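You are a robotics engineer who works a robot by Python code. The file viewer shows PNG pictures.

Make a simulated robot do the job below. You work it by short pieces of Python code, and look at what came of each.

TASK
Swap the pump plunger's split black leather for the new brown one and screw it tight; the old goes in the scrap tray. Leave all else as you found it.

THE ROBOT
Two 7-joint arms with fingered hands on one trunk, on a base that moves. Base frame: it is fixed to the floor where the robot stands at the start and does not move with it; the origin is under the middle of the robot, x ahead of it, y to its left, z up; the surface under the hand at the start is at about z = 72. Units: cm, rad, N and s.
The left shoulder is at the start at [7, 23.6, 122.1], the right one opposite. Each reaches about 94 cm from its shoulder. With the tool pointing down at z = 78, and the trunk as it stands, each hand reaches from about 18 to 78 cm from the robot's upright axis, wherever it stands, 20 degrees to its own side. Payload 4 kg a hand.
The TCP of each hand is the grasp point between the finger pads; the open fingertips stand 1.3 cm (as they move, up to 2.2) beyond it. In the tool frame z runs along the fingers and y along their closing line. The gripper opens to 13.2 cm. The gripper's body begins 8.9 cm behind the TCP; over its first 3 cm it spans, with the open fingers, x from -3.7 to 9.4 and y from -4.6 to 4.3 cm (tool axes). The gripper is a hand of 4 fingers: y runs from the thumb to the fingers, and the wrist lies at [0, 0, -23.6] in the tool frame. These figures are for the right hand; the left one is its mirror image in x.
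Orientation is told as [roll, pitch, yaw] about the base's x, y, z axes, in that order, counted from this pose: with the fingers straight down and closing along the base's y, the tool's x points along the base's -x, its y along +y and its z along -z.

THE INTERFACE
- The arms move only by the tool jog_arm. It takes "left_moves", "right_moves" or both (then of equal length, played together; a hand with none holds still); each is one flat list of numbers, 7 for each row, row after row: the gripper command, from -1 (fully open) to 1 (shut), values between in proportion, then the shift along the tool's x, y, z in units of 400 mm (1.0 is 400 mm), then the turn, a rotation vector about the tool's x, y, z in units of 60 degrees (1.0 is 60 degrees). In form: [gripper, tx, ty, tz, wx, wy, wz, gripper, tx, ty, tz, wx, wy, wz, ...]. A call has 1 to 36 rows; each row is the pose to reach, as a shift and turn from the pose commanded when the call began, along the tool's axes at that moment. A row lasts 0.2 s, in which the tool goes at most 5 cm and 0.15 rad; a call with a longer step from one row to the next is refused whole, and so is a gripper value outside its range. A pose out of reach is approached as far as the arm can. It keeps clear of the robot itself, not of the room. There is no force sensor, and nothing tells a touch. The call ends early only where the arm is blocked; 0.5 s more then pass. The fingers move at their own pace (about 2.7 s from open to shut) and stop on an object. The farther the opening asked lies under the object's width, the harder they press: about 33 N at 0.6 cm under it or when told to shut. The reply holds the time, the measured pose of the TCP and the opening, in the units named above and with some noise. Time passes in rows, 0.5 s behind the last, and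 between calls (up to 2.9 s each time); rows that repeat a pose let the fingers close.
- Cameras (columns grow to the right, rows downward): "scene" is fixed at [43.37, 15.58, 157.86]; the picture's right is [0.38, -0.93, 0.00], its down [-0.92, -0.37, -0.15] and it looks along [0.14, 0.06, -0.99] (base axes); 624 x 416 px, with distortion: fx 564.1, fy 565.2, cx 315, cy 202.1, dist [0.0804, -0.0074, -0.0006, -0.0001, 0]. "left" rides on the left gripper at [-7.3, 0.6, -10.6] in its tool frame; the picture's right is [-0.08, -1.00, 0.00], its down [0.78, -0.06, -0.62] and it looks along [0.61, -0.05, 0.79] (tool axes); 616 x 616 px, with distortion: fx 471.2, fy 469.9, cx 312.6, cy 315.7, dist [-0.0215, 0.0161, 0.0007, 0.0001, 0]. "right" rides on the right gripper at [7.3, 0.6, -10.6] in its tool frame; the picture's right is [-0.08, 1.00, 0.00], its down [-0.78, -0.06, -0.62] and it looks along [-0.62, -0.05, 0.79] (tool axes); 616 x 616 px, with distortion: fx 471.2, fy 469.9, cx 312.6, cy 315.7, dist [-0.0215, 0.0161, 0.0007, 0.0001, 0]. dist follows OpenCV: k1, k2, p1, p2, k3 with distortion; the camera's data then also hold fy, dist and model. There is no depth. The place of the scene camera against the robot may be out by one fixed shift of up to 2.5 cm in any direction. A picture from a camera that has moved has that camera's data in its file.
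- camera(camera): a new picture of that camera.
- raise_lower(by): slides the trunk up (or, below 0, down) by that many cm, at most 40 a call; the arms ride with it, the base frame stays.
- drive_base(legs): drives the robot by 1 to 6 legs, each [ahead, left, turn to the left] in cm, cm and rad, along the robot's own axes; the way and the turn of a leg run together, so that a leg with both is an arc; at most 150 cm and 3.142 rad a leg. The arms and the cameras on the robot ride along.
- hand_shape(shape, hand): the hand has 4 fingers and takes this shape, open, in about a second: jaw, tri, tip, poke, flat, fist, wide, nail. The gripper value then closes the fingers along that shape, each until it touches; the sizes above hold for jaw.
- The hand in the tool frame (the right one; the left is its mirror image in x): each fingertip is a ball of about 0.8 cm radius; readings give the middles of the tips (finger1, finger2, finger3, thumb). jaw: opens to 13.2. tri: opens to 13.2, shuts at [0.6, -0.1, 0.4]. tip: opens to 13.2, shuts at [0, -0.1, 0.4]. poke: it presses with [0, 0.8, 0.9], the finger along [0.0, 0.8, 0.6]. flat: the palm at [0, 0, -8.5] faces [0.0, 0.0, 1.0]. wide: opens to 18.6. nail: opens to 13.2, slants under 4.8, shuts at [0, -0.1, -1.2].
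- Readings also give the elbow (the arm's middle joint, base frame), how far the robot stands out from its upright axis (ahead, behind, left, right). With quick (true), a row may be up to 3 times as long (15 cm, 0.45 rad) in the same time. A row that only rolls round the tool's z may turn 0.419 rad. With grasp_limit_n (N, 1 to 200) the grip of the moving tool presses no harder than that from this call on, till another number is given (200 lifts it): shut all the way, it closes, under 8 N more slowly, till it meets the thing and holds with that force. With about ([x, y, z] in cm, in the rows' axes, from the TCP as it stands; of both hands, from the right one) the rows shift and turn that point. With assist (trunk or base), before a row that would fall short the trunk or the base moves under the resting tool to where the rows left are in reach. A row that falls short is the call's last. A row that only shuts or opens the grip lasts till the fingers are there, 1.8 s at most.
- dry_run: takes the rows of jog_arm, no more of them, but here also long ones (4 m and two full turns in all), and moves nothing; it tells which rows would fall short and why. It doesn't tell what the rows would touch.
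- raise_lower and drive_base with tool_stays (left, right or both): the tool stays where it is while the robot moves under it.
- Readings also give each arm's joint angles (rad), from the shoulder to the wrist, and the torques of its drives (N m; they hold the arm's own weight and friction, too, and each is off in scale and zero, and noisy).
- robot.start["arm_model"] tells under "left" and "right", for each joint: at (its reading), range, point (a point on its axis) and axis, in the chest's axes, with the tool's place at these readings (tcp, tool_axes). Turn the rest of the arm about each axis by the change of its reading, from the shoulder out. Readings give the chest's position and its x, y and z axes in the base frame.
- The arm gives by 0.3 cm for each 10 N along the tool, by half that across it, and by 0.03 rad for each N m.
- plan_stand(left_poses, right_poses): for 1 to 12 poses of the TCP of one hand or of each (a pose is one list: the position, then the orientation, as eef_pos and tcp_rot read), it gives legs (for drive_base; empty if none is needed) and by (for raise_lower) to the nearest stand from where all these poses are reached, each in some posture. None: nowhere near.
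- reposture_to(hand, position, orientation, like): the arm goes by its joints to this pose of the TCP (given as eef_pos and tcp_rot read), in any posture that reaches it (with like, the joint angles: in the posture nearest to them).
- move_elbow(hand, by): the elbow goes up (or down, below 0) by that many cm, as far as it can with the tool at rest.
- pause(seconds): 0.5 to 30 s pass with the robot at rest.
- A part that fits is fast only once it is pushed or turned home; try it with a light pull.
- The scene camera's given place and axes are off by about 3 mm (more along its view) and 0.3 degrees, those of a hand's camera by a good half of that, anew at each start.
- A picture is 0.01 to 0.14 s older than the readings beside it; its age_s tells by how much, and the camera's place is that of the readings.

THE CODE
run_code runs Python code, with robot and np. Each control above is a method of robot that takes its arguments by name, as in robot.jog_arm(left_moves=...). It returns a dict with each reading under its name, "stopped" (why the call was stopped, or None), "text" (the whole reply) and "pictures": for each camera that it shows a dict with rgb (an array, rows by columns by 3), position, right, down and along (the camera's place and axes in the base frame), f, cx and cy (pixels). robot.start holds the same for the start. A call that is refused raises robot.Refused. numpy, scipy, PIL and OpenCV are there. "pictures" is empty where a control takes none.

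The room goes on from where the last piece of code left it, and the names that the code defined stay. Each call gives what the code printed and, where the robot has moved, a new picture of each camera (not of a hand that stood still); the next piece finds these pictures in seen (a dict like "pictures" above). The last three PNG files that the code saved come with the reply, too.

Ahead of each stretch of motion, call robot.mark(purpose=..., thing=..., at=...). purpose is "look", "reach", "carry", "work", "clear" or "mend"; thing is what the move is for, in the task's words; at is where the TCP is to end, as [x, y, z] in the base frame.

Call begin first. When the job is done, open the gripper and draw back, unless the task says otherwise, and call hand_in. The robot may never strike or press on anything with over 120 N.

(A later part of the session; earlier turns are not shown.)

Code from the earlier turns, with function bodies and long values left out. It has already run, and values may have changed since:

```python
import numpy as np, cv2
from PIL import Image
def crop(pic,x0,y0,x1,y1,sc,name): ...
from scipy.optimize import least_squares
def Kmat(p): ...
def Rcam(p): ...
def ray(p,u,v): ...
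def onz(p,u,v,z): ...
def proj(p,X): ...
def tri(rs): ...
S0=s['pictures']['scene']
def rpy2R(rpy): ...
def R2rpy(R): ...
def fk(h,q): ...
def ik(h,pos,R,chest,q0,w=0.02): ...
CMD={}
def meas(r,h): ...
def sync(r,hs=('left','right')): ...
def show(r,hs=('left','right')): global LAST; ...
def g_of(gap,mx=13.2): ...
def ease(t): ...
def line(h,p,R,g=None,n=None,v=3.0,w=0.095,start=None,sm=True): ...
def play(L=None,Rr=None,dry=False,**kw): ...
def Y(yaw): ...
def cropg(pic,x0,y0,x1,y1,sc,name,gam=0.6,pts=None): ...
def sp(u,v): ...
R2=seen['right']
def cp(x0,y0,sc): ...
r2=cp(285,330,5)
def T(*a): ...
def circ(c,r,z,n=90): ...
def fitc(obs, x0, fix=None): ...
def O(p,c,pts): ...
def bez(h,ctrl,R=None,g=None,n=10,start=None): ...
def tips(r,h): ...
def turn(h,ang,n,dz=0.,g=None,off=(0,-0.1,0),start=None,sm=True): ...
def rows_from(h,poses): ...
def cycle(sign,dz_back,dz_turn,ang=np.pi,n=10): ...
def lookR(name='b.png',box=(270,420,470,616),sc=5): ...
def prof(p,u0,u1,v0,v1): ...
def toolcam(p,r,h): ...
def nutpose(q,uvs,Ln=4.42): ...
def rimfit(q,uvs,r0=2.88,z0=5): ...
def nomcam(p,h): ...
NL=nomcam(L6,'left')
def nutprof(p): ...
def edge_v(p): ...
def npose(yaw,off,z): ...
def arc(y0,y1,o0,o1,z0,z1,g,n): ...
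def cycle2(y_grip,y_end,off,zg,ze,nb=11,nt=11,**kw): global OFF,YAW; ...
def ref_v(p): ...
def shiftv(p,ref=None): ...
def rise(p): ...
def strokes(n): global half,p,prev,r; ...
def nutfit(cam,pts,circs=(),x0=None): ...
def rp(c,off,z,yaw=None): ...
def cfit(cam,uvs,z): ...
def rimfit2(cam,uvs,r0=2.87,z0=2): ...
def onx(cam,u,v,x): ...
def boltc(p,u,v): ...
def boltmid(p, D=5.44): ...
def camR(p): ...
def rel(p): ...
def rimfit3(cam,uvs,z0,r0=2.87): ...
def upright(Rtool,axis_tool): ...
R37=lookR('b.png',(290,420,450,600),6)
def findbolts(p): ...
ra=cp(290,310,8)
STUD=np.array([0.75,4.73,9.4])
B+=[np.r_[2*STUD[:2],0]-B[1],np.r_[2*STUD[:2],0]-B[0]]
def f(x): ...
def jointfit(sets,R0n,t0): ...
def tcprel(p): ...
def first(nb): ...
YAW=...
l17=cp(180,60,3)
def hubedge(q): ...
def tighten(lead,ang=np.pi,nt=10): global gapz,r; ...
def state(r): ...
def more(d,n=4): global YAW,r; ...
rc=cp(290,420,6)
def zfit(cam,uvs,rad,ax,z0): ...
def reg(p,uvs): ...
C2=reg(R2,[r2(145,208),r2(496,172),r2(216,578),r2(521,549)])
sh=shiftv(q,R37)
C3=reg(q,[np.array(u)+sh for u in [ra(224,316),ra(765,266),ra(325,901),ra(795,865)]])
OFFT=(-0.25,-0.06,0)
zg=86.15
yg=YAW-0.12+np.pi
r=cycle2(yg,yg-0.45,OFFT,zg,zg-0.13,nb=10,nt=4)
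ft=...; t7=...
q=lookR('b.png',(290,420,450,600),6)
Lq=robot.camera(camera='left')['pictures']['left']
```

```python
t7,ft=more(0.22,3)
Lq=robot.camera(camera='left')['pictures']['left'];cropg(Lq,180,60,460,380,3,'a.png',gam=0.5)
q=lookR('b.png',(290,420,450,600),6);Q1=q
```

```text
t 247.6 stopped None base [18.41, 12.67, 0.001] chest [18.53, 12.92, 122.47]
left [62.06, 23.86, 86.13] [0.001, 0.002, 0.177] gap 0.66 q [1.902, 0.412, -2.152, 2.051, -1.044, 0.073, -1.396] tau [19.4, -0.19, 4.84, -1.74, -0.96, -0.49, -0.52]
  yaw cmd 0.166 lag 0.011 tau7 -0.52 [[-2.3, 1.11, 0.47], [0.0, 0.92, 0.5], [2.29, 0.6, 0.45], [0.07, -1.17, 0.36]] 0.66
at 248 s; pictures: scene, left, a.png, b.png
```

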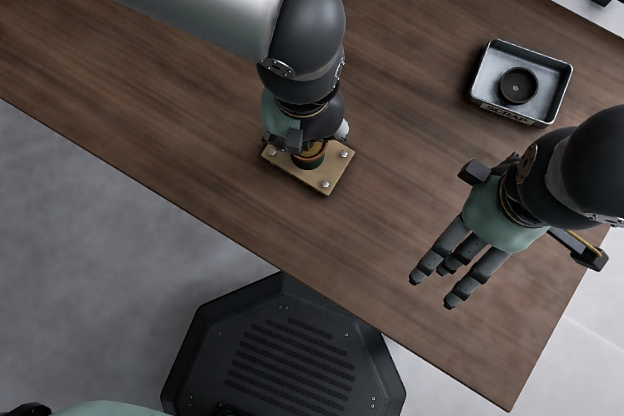

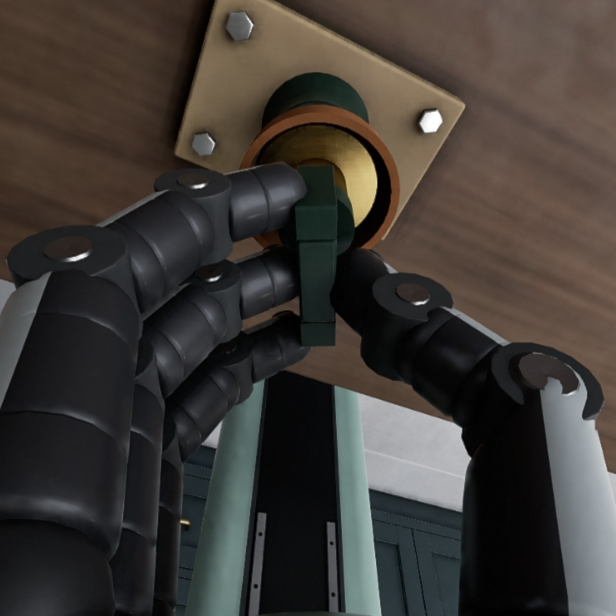

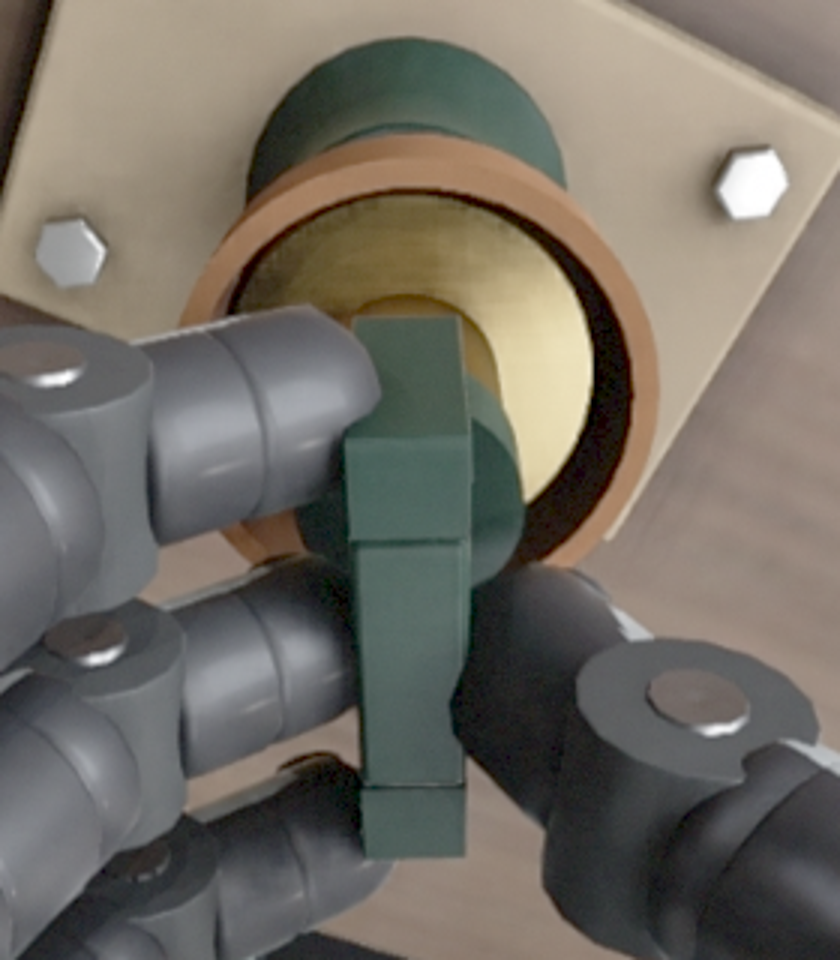

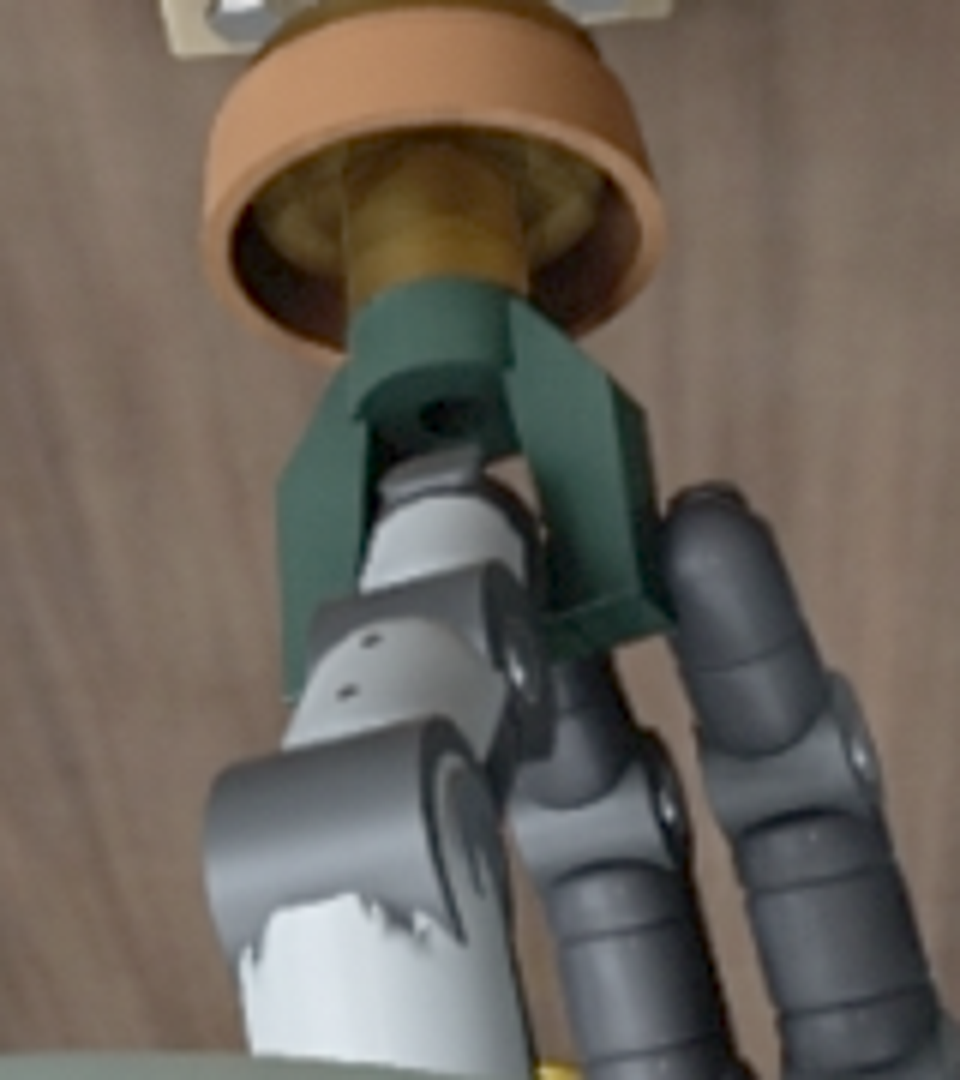

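```python
x1,_=nutpose(NL,[l17(*u) for u in [(343,437),(471,435),(364,858),(466,857)]]);print('nut yaw',0.177-x1[3],x1)
t7,ft=more(0.22,3)
Lq=robot.camera(camera='left')['pictures']['left'];cropg(Lq,180,60,460,380,3,'a.png',gam=0.5)
q=lookR('b.png',(290,420,450,600),6)
```

```text
nut yaw 0.27433562271524514 [-0.37 -0.06 -0.29 -0.1 ]
t 248.7 stopped None base [18.42, 12.67, 0.001] chest [18.52, 12.95, 122.47]
left [61.9, 23.98, 86.13] [-0.004, -0.001, -0.035] gap 0.66 q [1.913, 0.412, -2.168, 2.054, -1.026, 0.075, -1.609] tau [19.69, -1.26, 4.96, -2.04, -1.24, -0.29, -0.66]
  yaw cmd -0.054 lag 0.019 tau7 -0.66 [[-2.21, 1.1, 0.45], [0.0, 0.92, 0.5], [2.37, 0.45, 0.37], [0.07, -1.17, 0.36]] 0.66
at 249 s; pictures: scene, left, a.png, b.png
```

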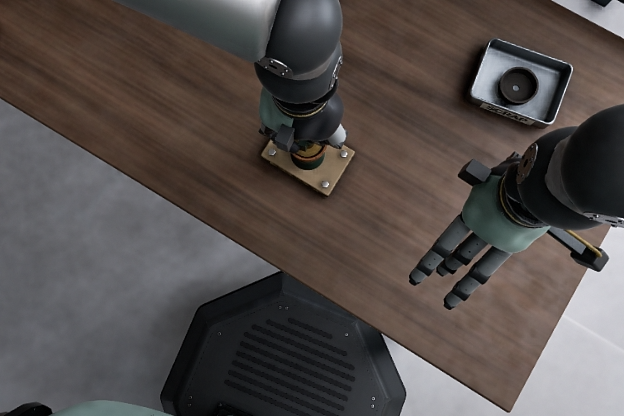

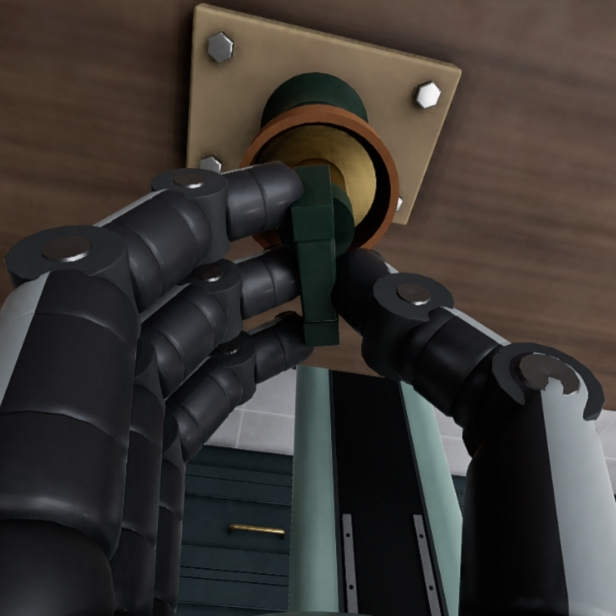

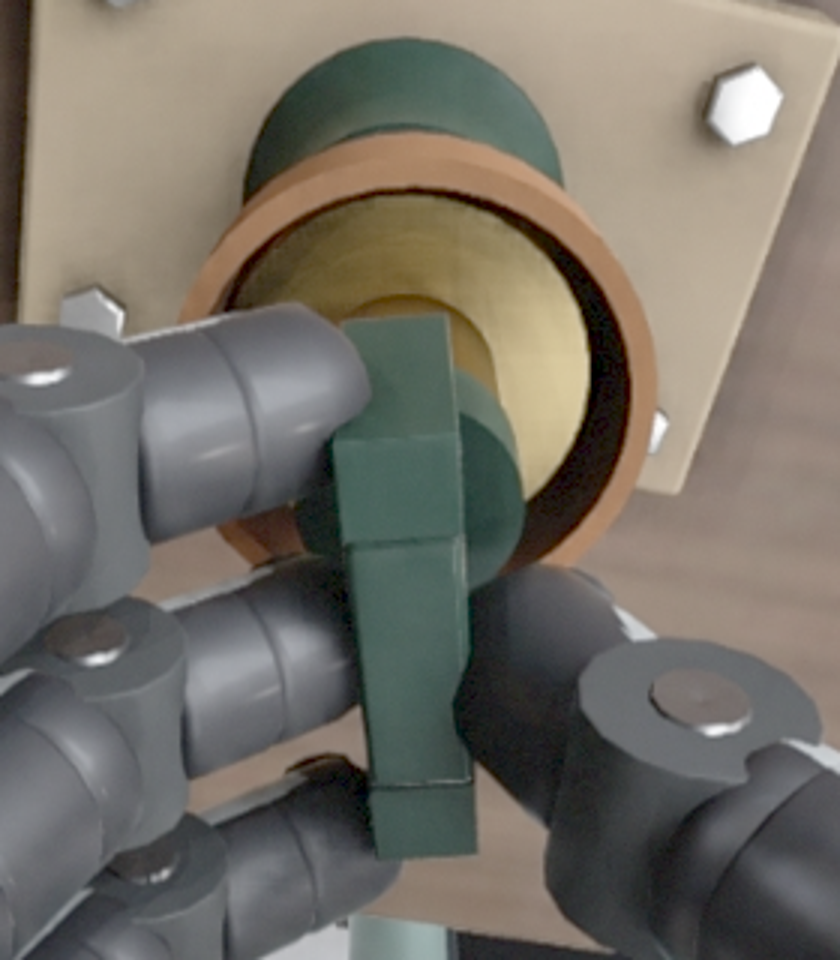

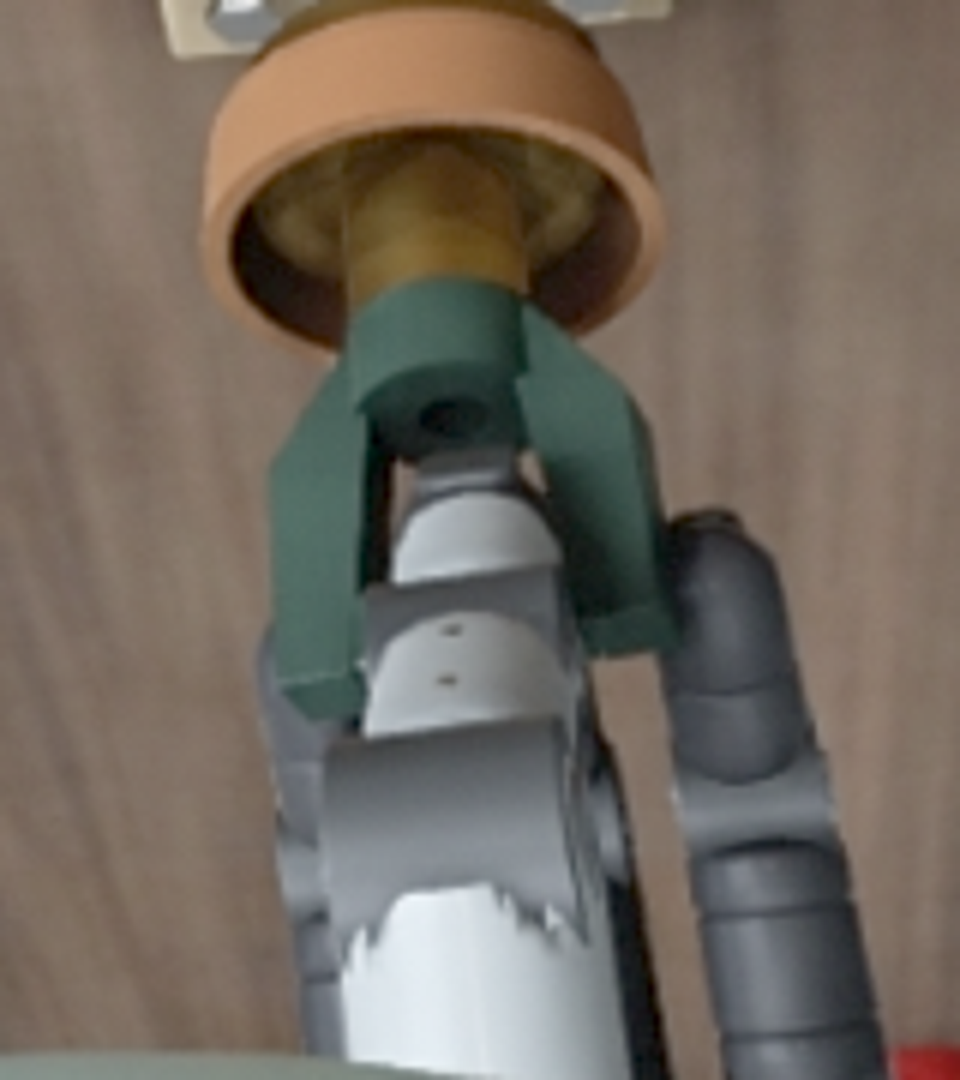

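```python
x1,_=nutpose(NL,[l17(*u) for u in [(332,438),(458,433),(377,860),(477,853)]]);print('nut yaw',-0.035-x1[3],x1)
t7,ft=more(0.25,3)
Lq=robot.camera(camera='left')['pictures']['left'];cropg(Lq,180,60,460,380,3,'a.png',gam=0.5)
q=lookR('b.png',(290,420,450,600),6)
```

```text
nut yaw 0.10987411038930314 [-0.37 -0.07 -0.28 -0.14]
t 249.7 stopped None base [18.42, 12.67, 0.001] chest [18.52, 12.92, 122.47]
left [62.05, 23.98, 86.14] [0.002, 0.001, -0.286] gap 0.7 q [1.929, 0.398, -2.187, 2.053, -1.009, 0.084, -1.854] tau [19.6, -1.34, 4.85, -1.9, -0.98, -0.41, -0.82]
  yaw cmd -0.304 lag 0.018 tau7 -0.82 [[-2.34, 1.41, 0.48], [0.0, 0.92, 0.5], [2.33, 0.44, 0.43], [0.05, -1.28, 0.28]] 0.7
at 250 s; pictures: scene, left, a.png, b.png
```

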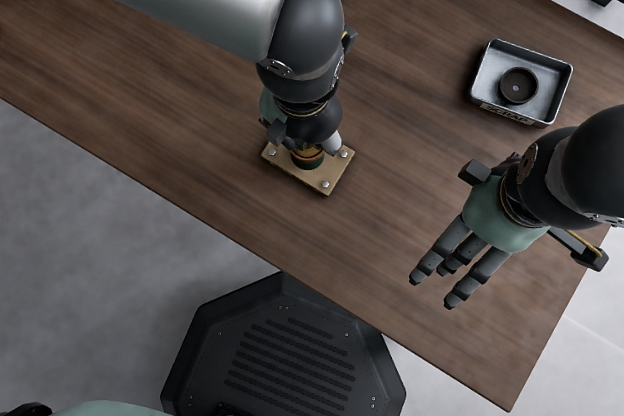

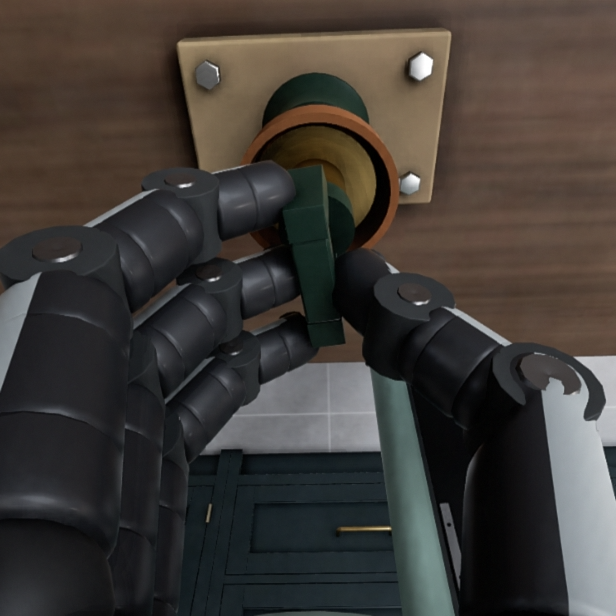

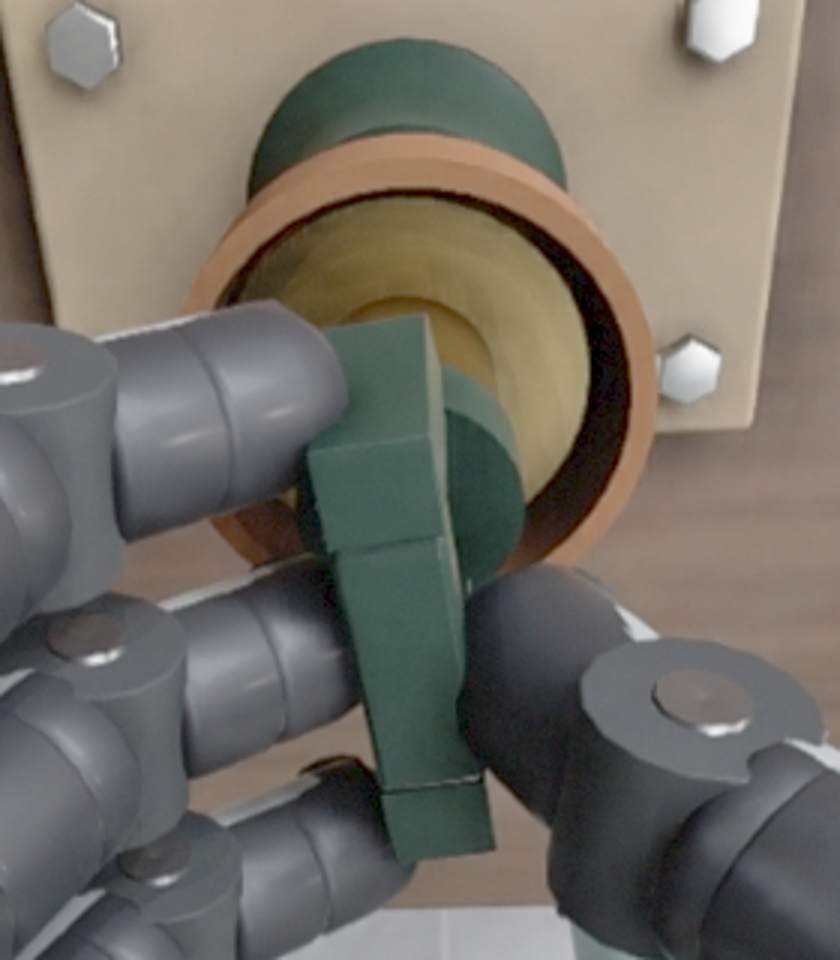

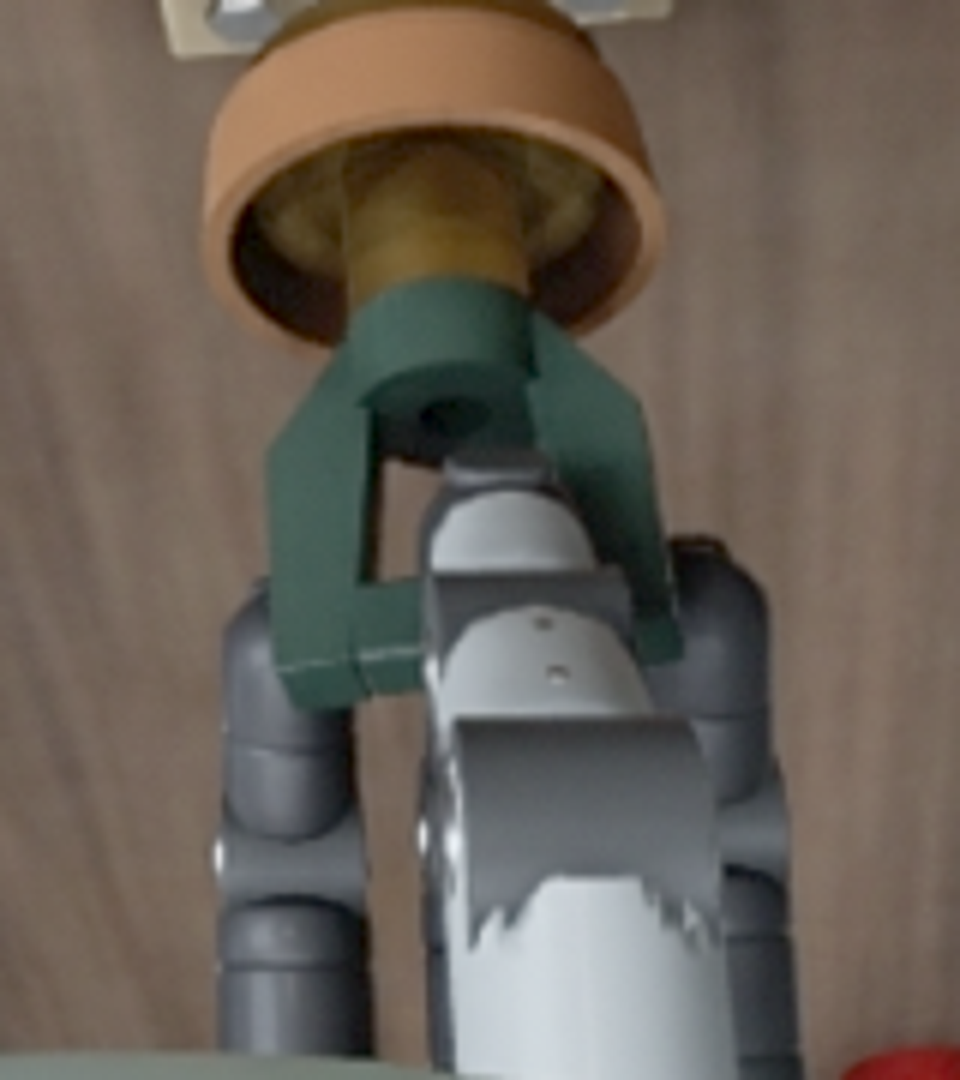

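```python
x1,_=nutpose(NL,[l17(*u) for u in [(305,452),(430,434),(397,863),(495,849)]]);print('nut yaw',-0.286-x1[3],x1)
t7,ft=more(0.18,3)
Lq=robot.camera(camera='left')['pictures']['left'];cropg(Lq,180,60,460,380,3,'a.png',gam=0.5)
q=lookR('b.png',(290,420,450,600),6)
```

```text
nut yaw -0.048341863700564064 [-0.31 -0.05 -0.23 -0.24]
t 250.5 stopped None base [18.42, 12.67, 0.001] chest [18.57, 12.92, 122.47]
left [62.17, 23.97, 86.16] [0.0, 0.002, -0.461] gap 0.7 q [1.937, 0.393, -2.201, 2.049, -0.995, 0.091, -2.03] tau [17.58, -1.83, 3.99, -0.41, -0.77, 0.31, -0.68]
  yaw cmd -0.484 lag 0.023 tau7 -0.68 [[-2.25, 1.5, 0.56], [0.0, 0.92, 0.5], [2.36, 0.18, 0.41], [0.05, -1.28, 0.28]] 0.7
at 251 s; pictures: scene, left, a.png, b.png
```

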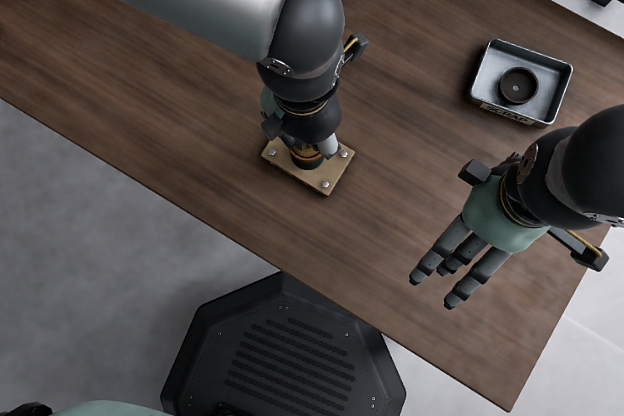

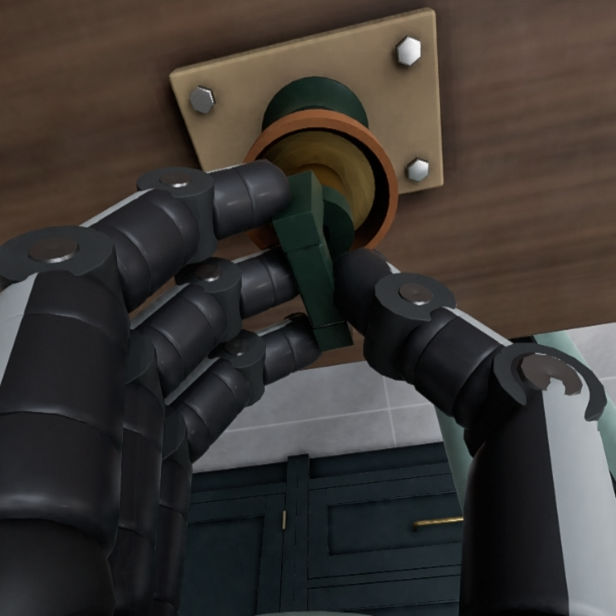

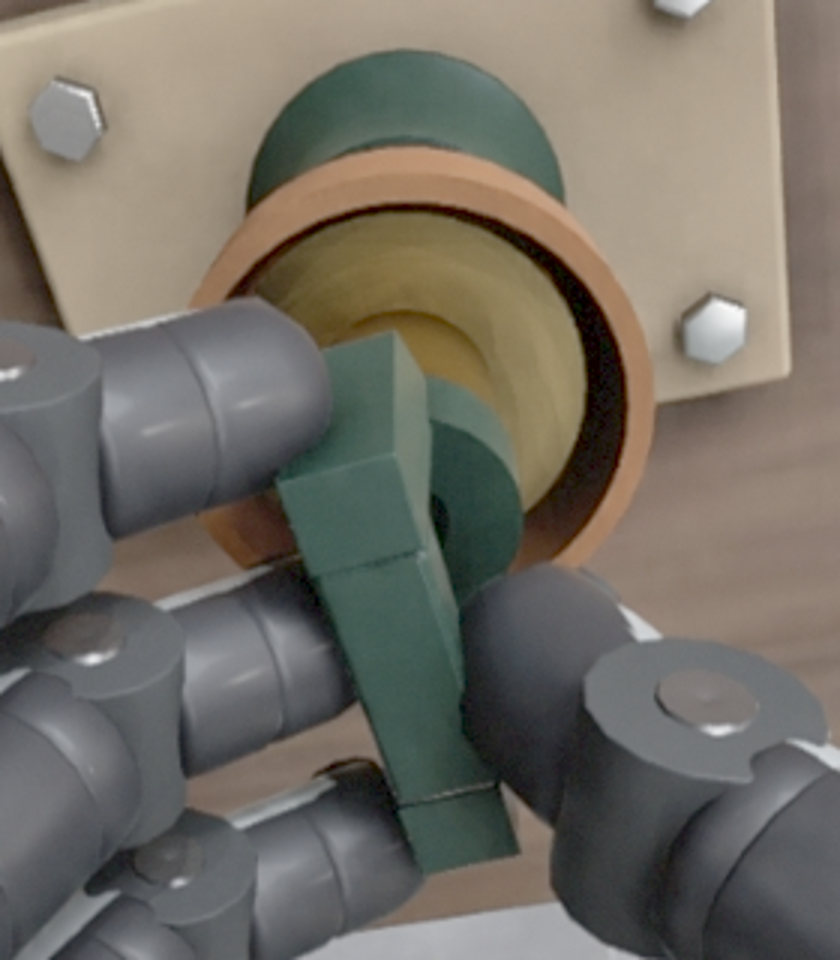

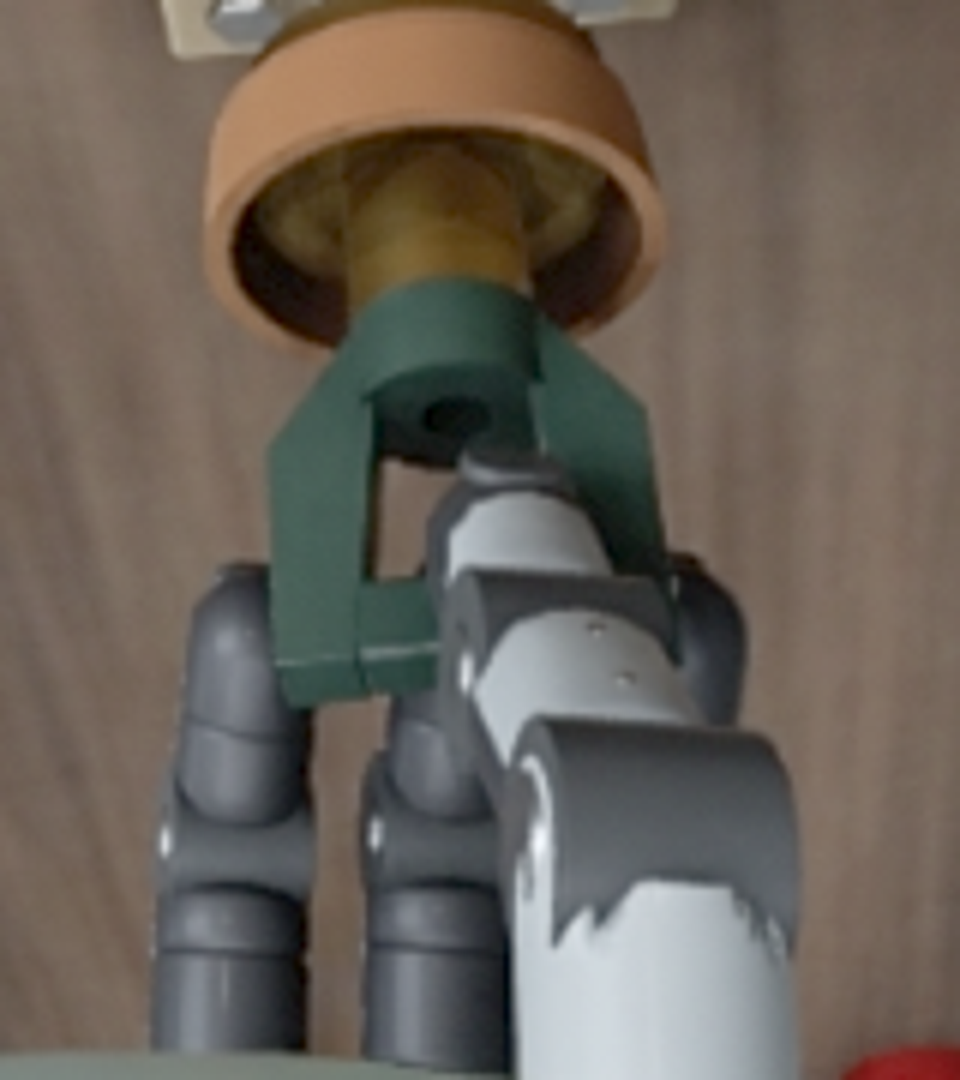

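```python
robot.mark(purpose='clear',thing='nut of the pump plunger',at=[56,44,97])
p0,Rc=CMD['left']
P=[(p0,Rc,g_of(5.5))]
P+=bez('left',[p0+[0,0,7],[61,30,97],[56,44,97]],g=-1,n=12,start=P[-1])
play(P,dry=True)
r=play(P)
q=lookR('b.png',(290,400,450,580),6)
Sf=robot.camera(camera='scene')['pictures']['scene'];cropg(Sf,250,100,370,210,8,'a.png',gam=0.7)
d=np.abs(Sf['rgb'].astype(int)-S0['rgb'].astype(int)).sum(2);Image.fromarray(np.clip(d*2,0,255).astype(np.uint8)).resize((1248,832)).save('c.png')
```

```text
every row is in reach
left fingertips at the last pose, as now bent (base frame): [[58.8, 44.4, 96.3], [56.5, 45.0, 96.4], [54.1, 45.3, 96.5], [55.5, 42.9, 96.6]]
t 255.5 stopped None base [18.42, 12.67, 0.001] chest [18.52, 13.05, 122.41]
left [56.13, 44.18, 96.86] [-0.007, 0.0, -0.482] gap 13.15 q [2.356, 1.11, -2.285, 2.361, -1.346, 0.237, -2.47] tau [12.07, -8.78, 6.15, -1.91, -0.19, 0.01, -0.04]
at 256 s; pictures: scene, left, b.png, a.png, c.png
```

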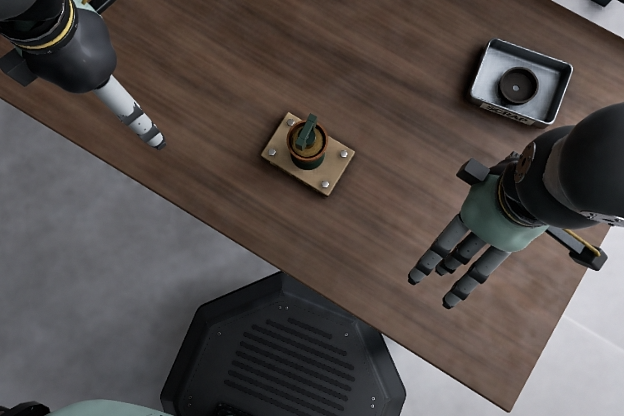

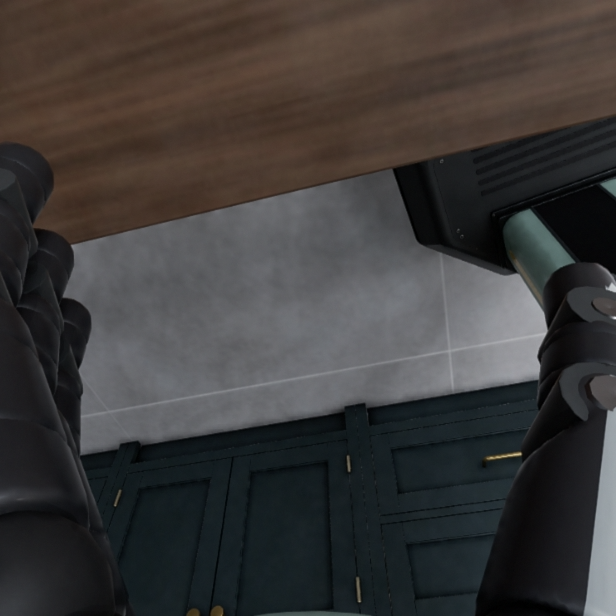

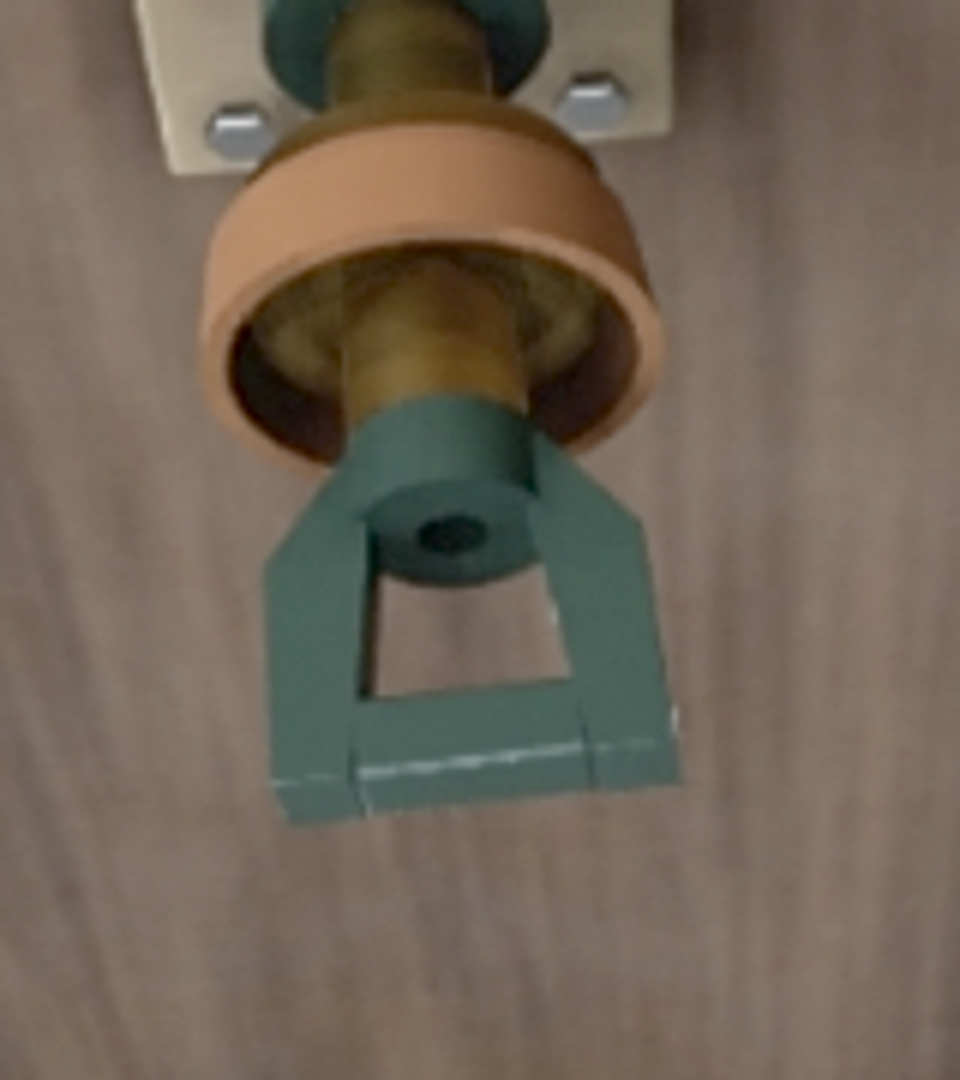

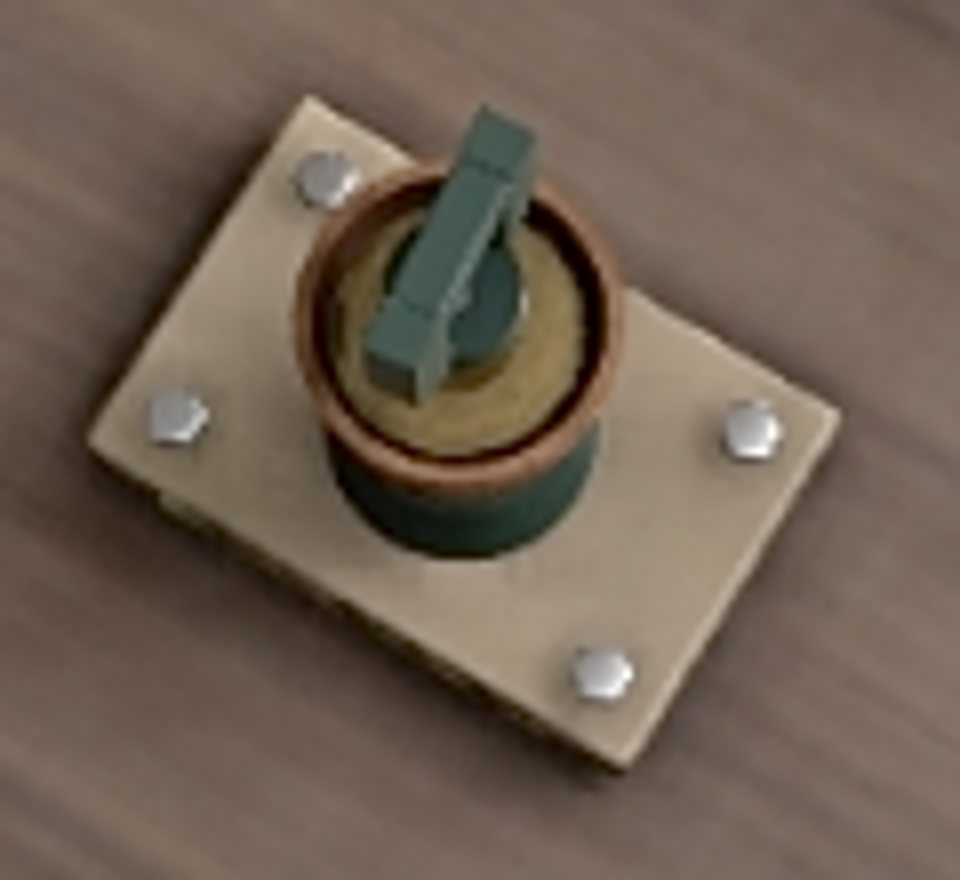

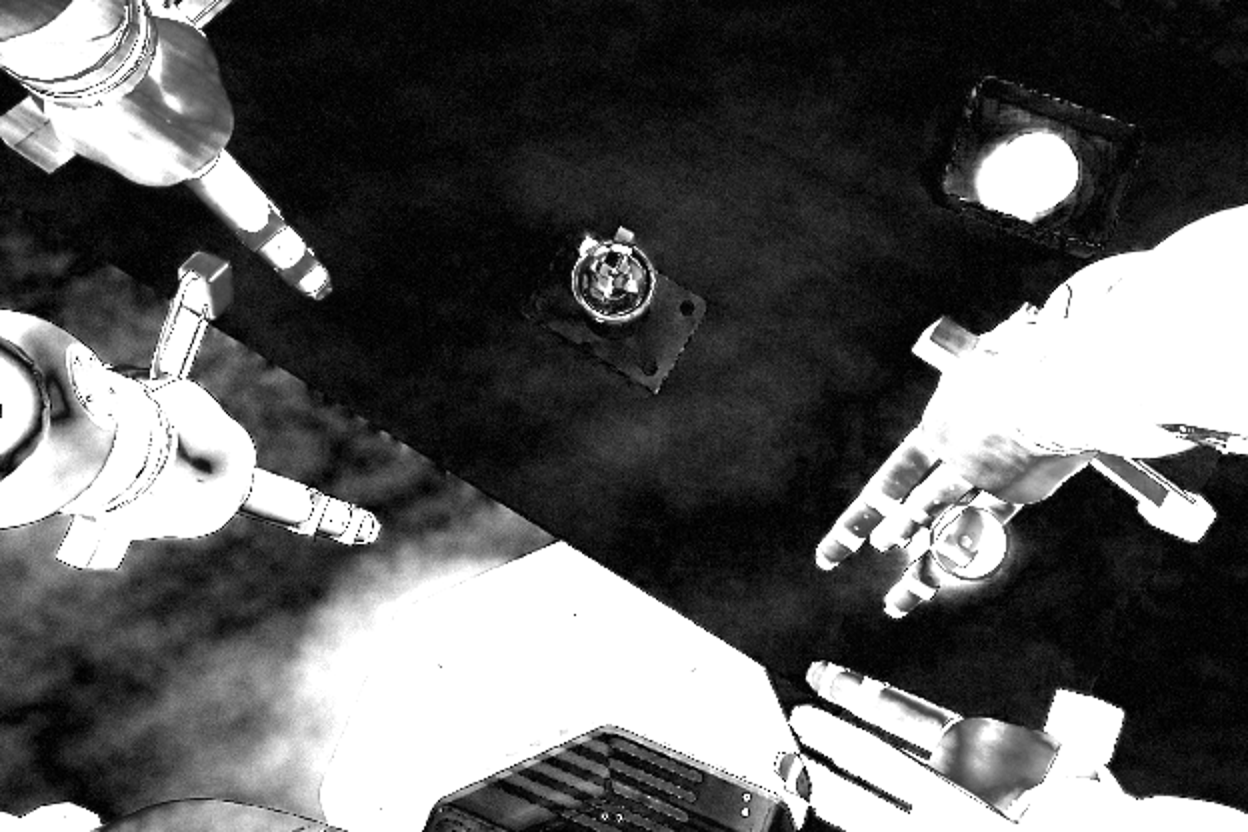

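Request:
hand_in()

```text
Handed in.
```

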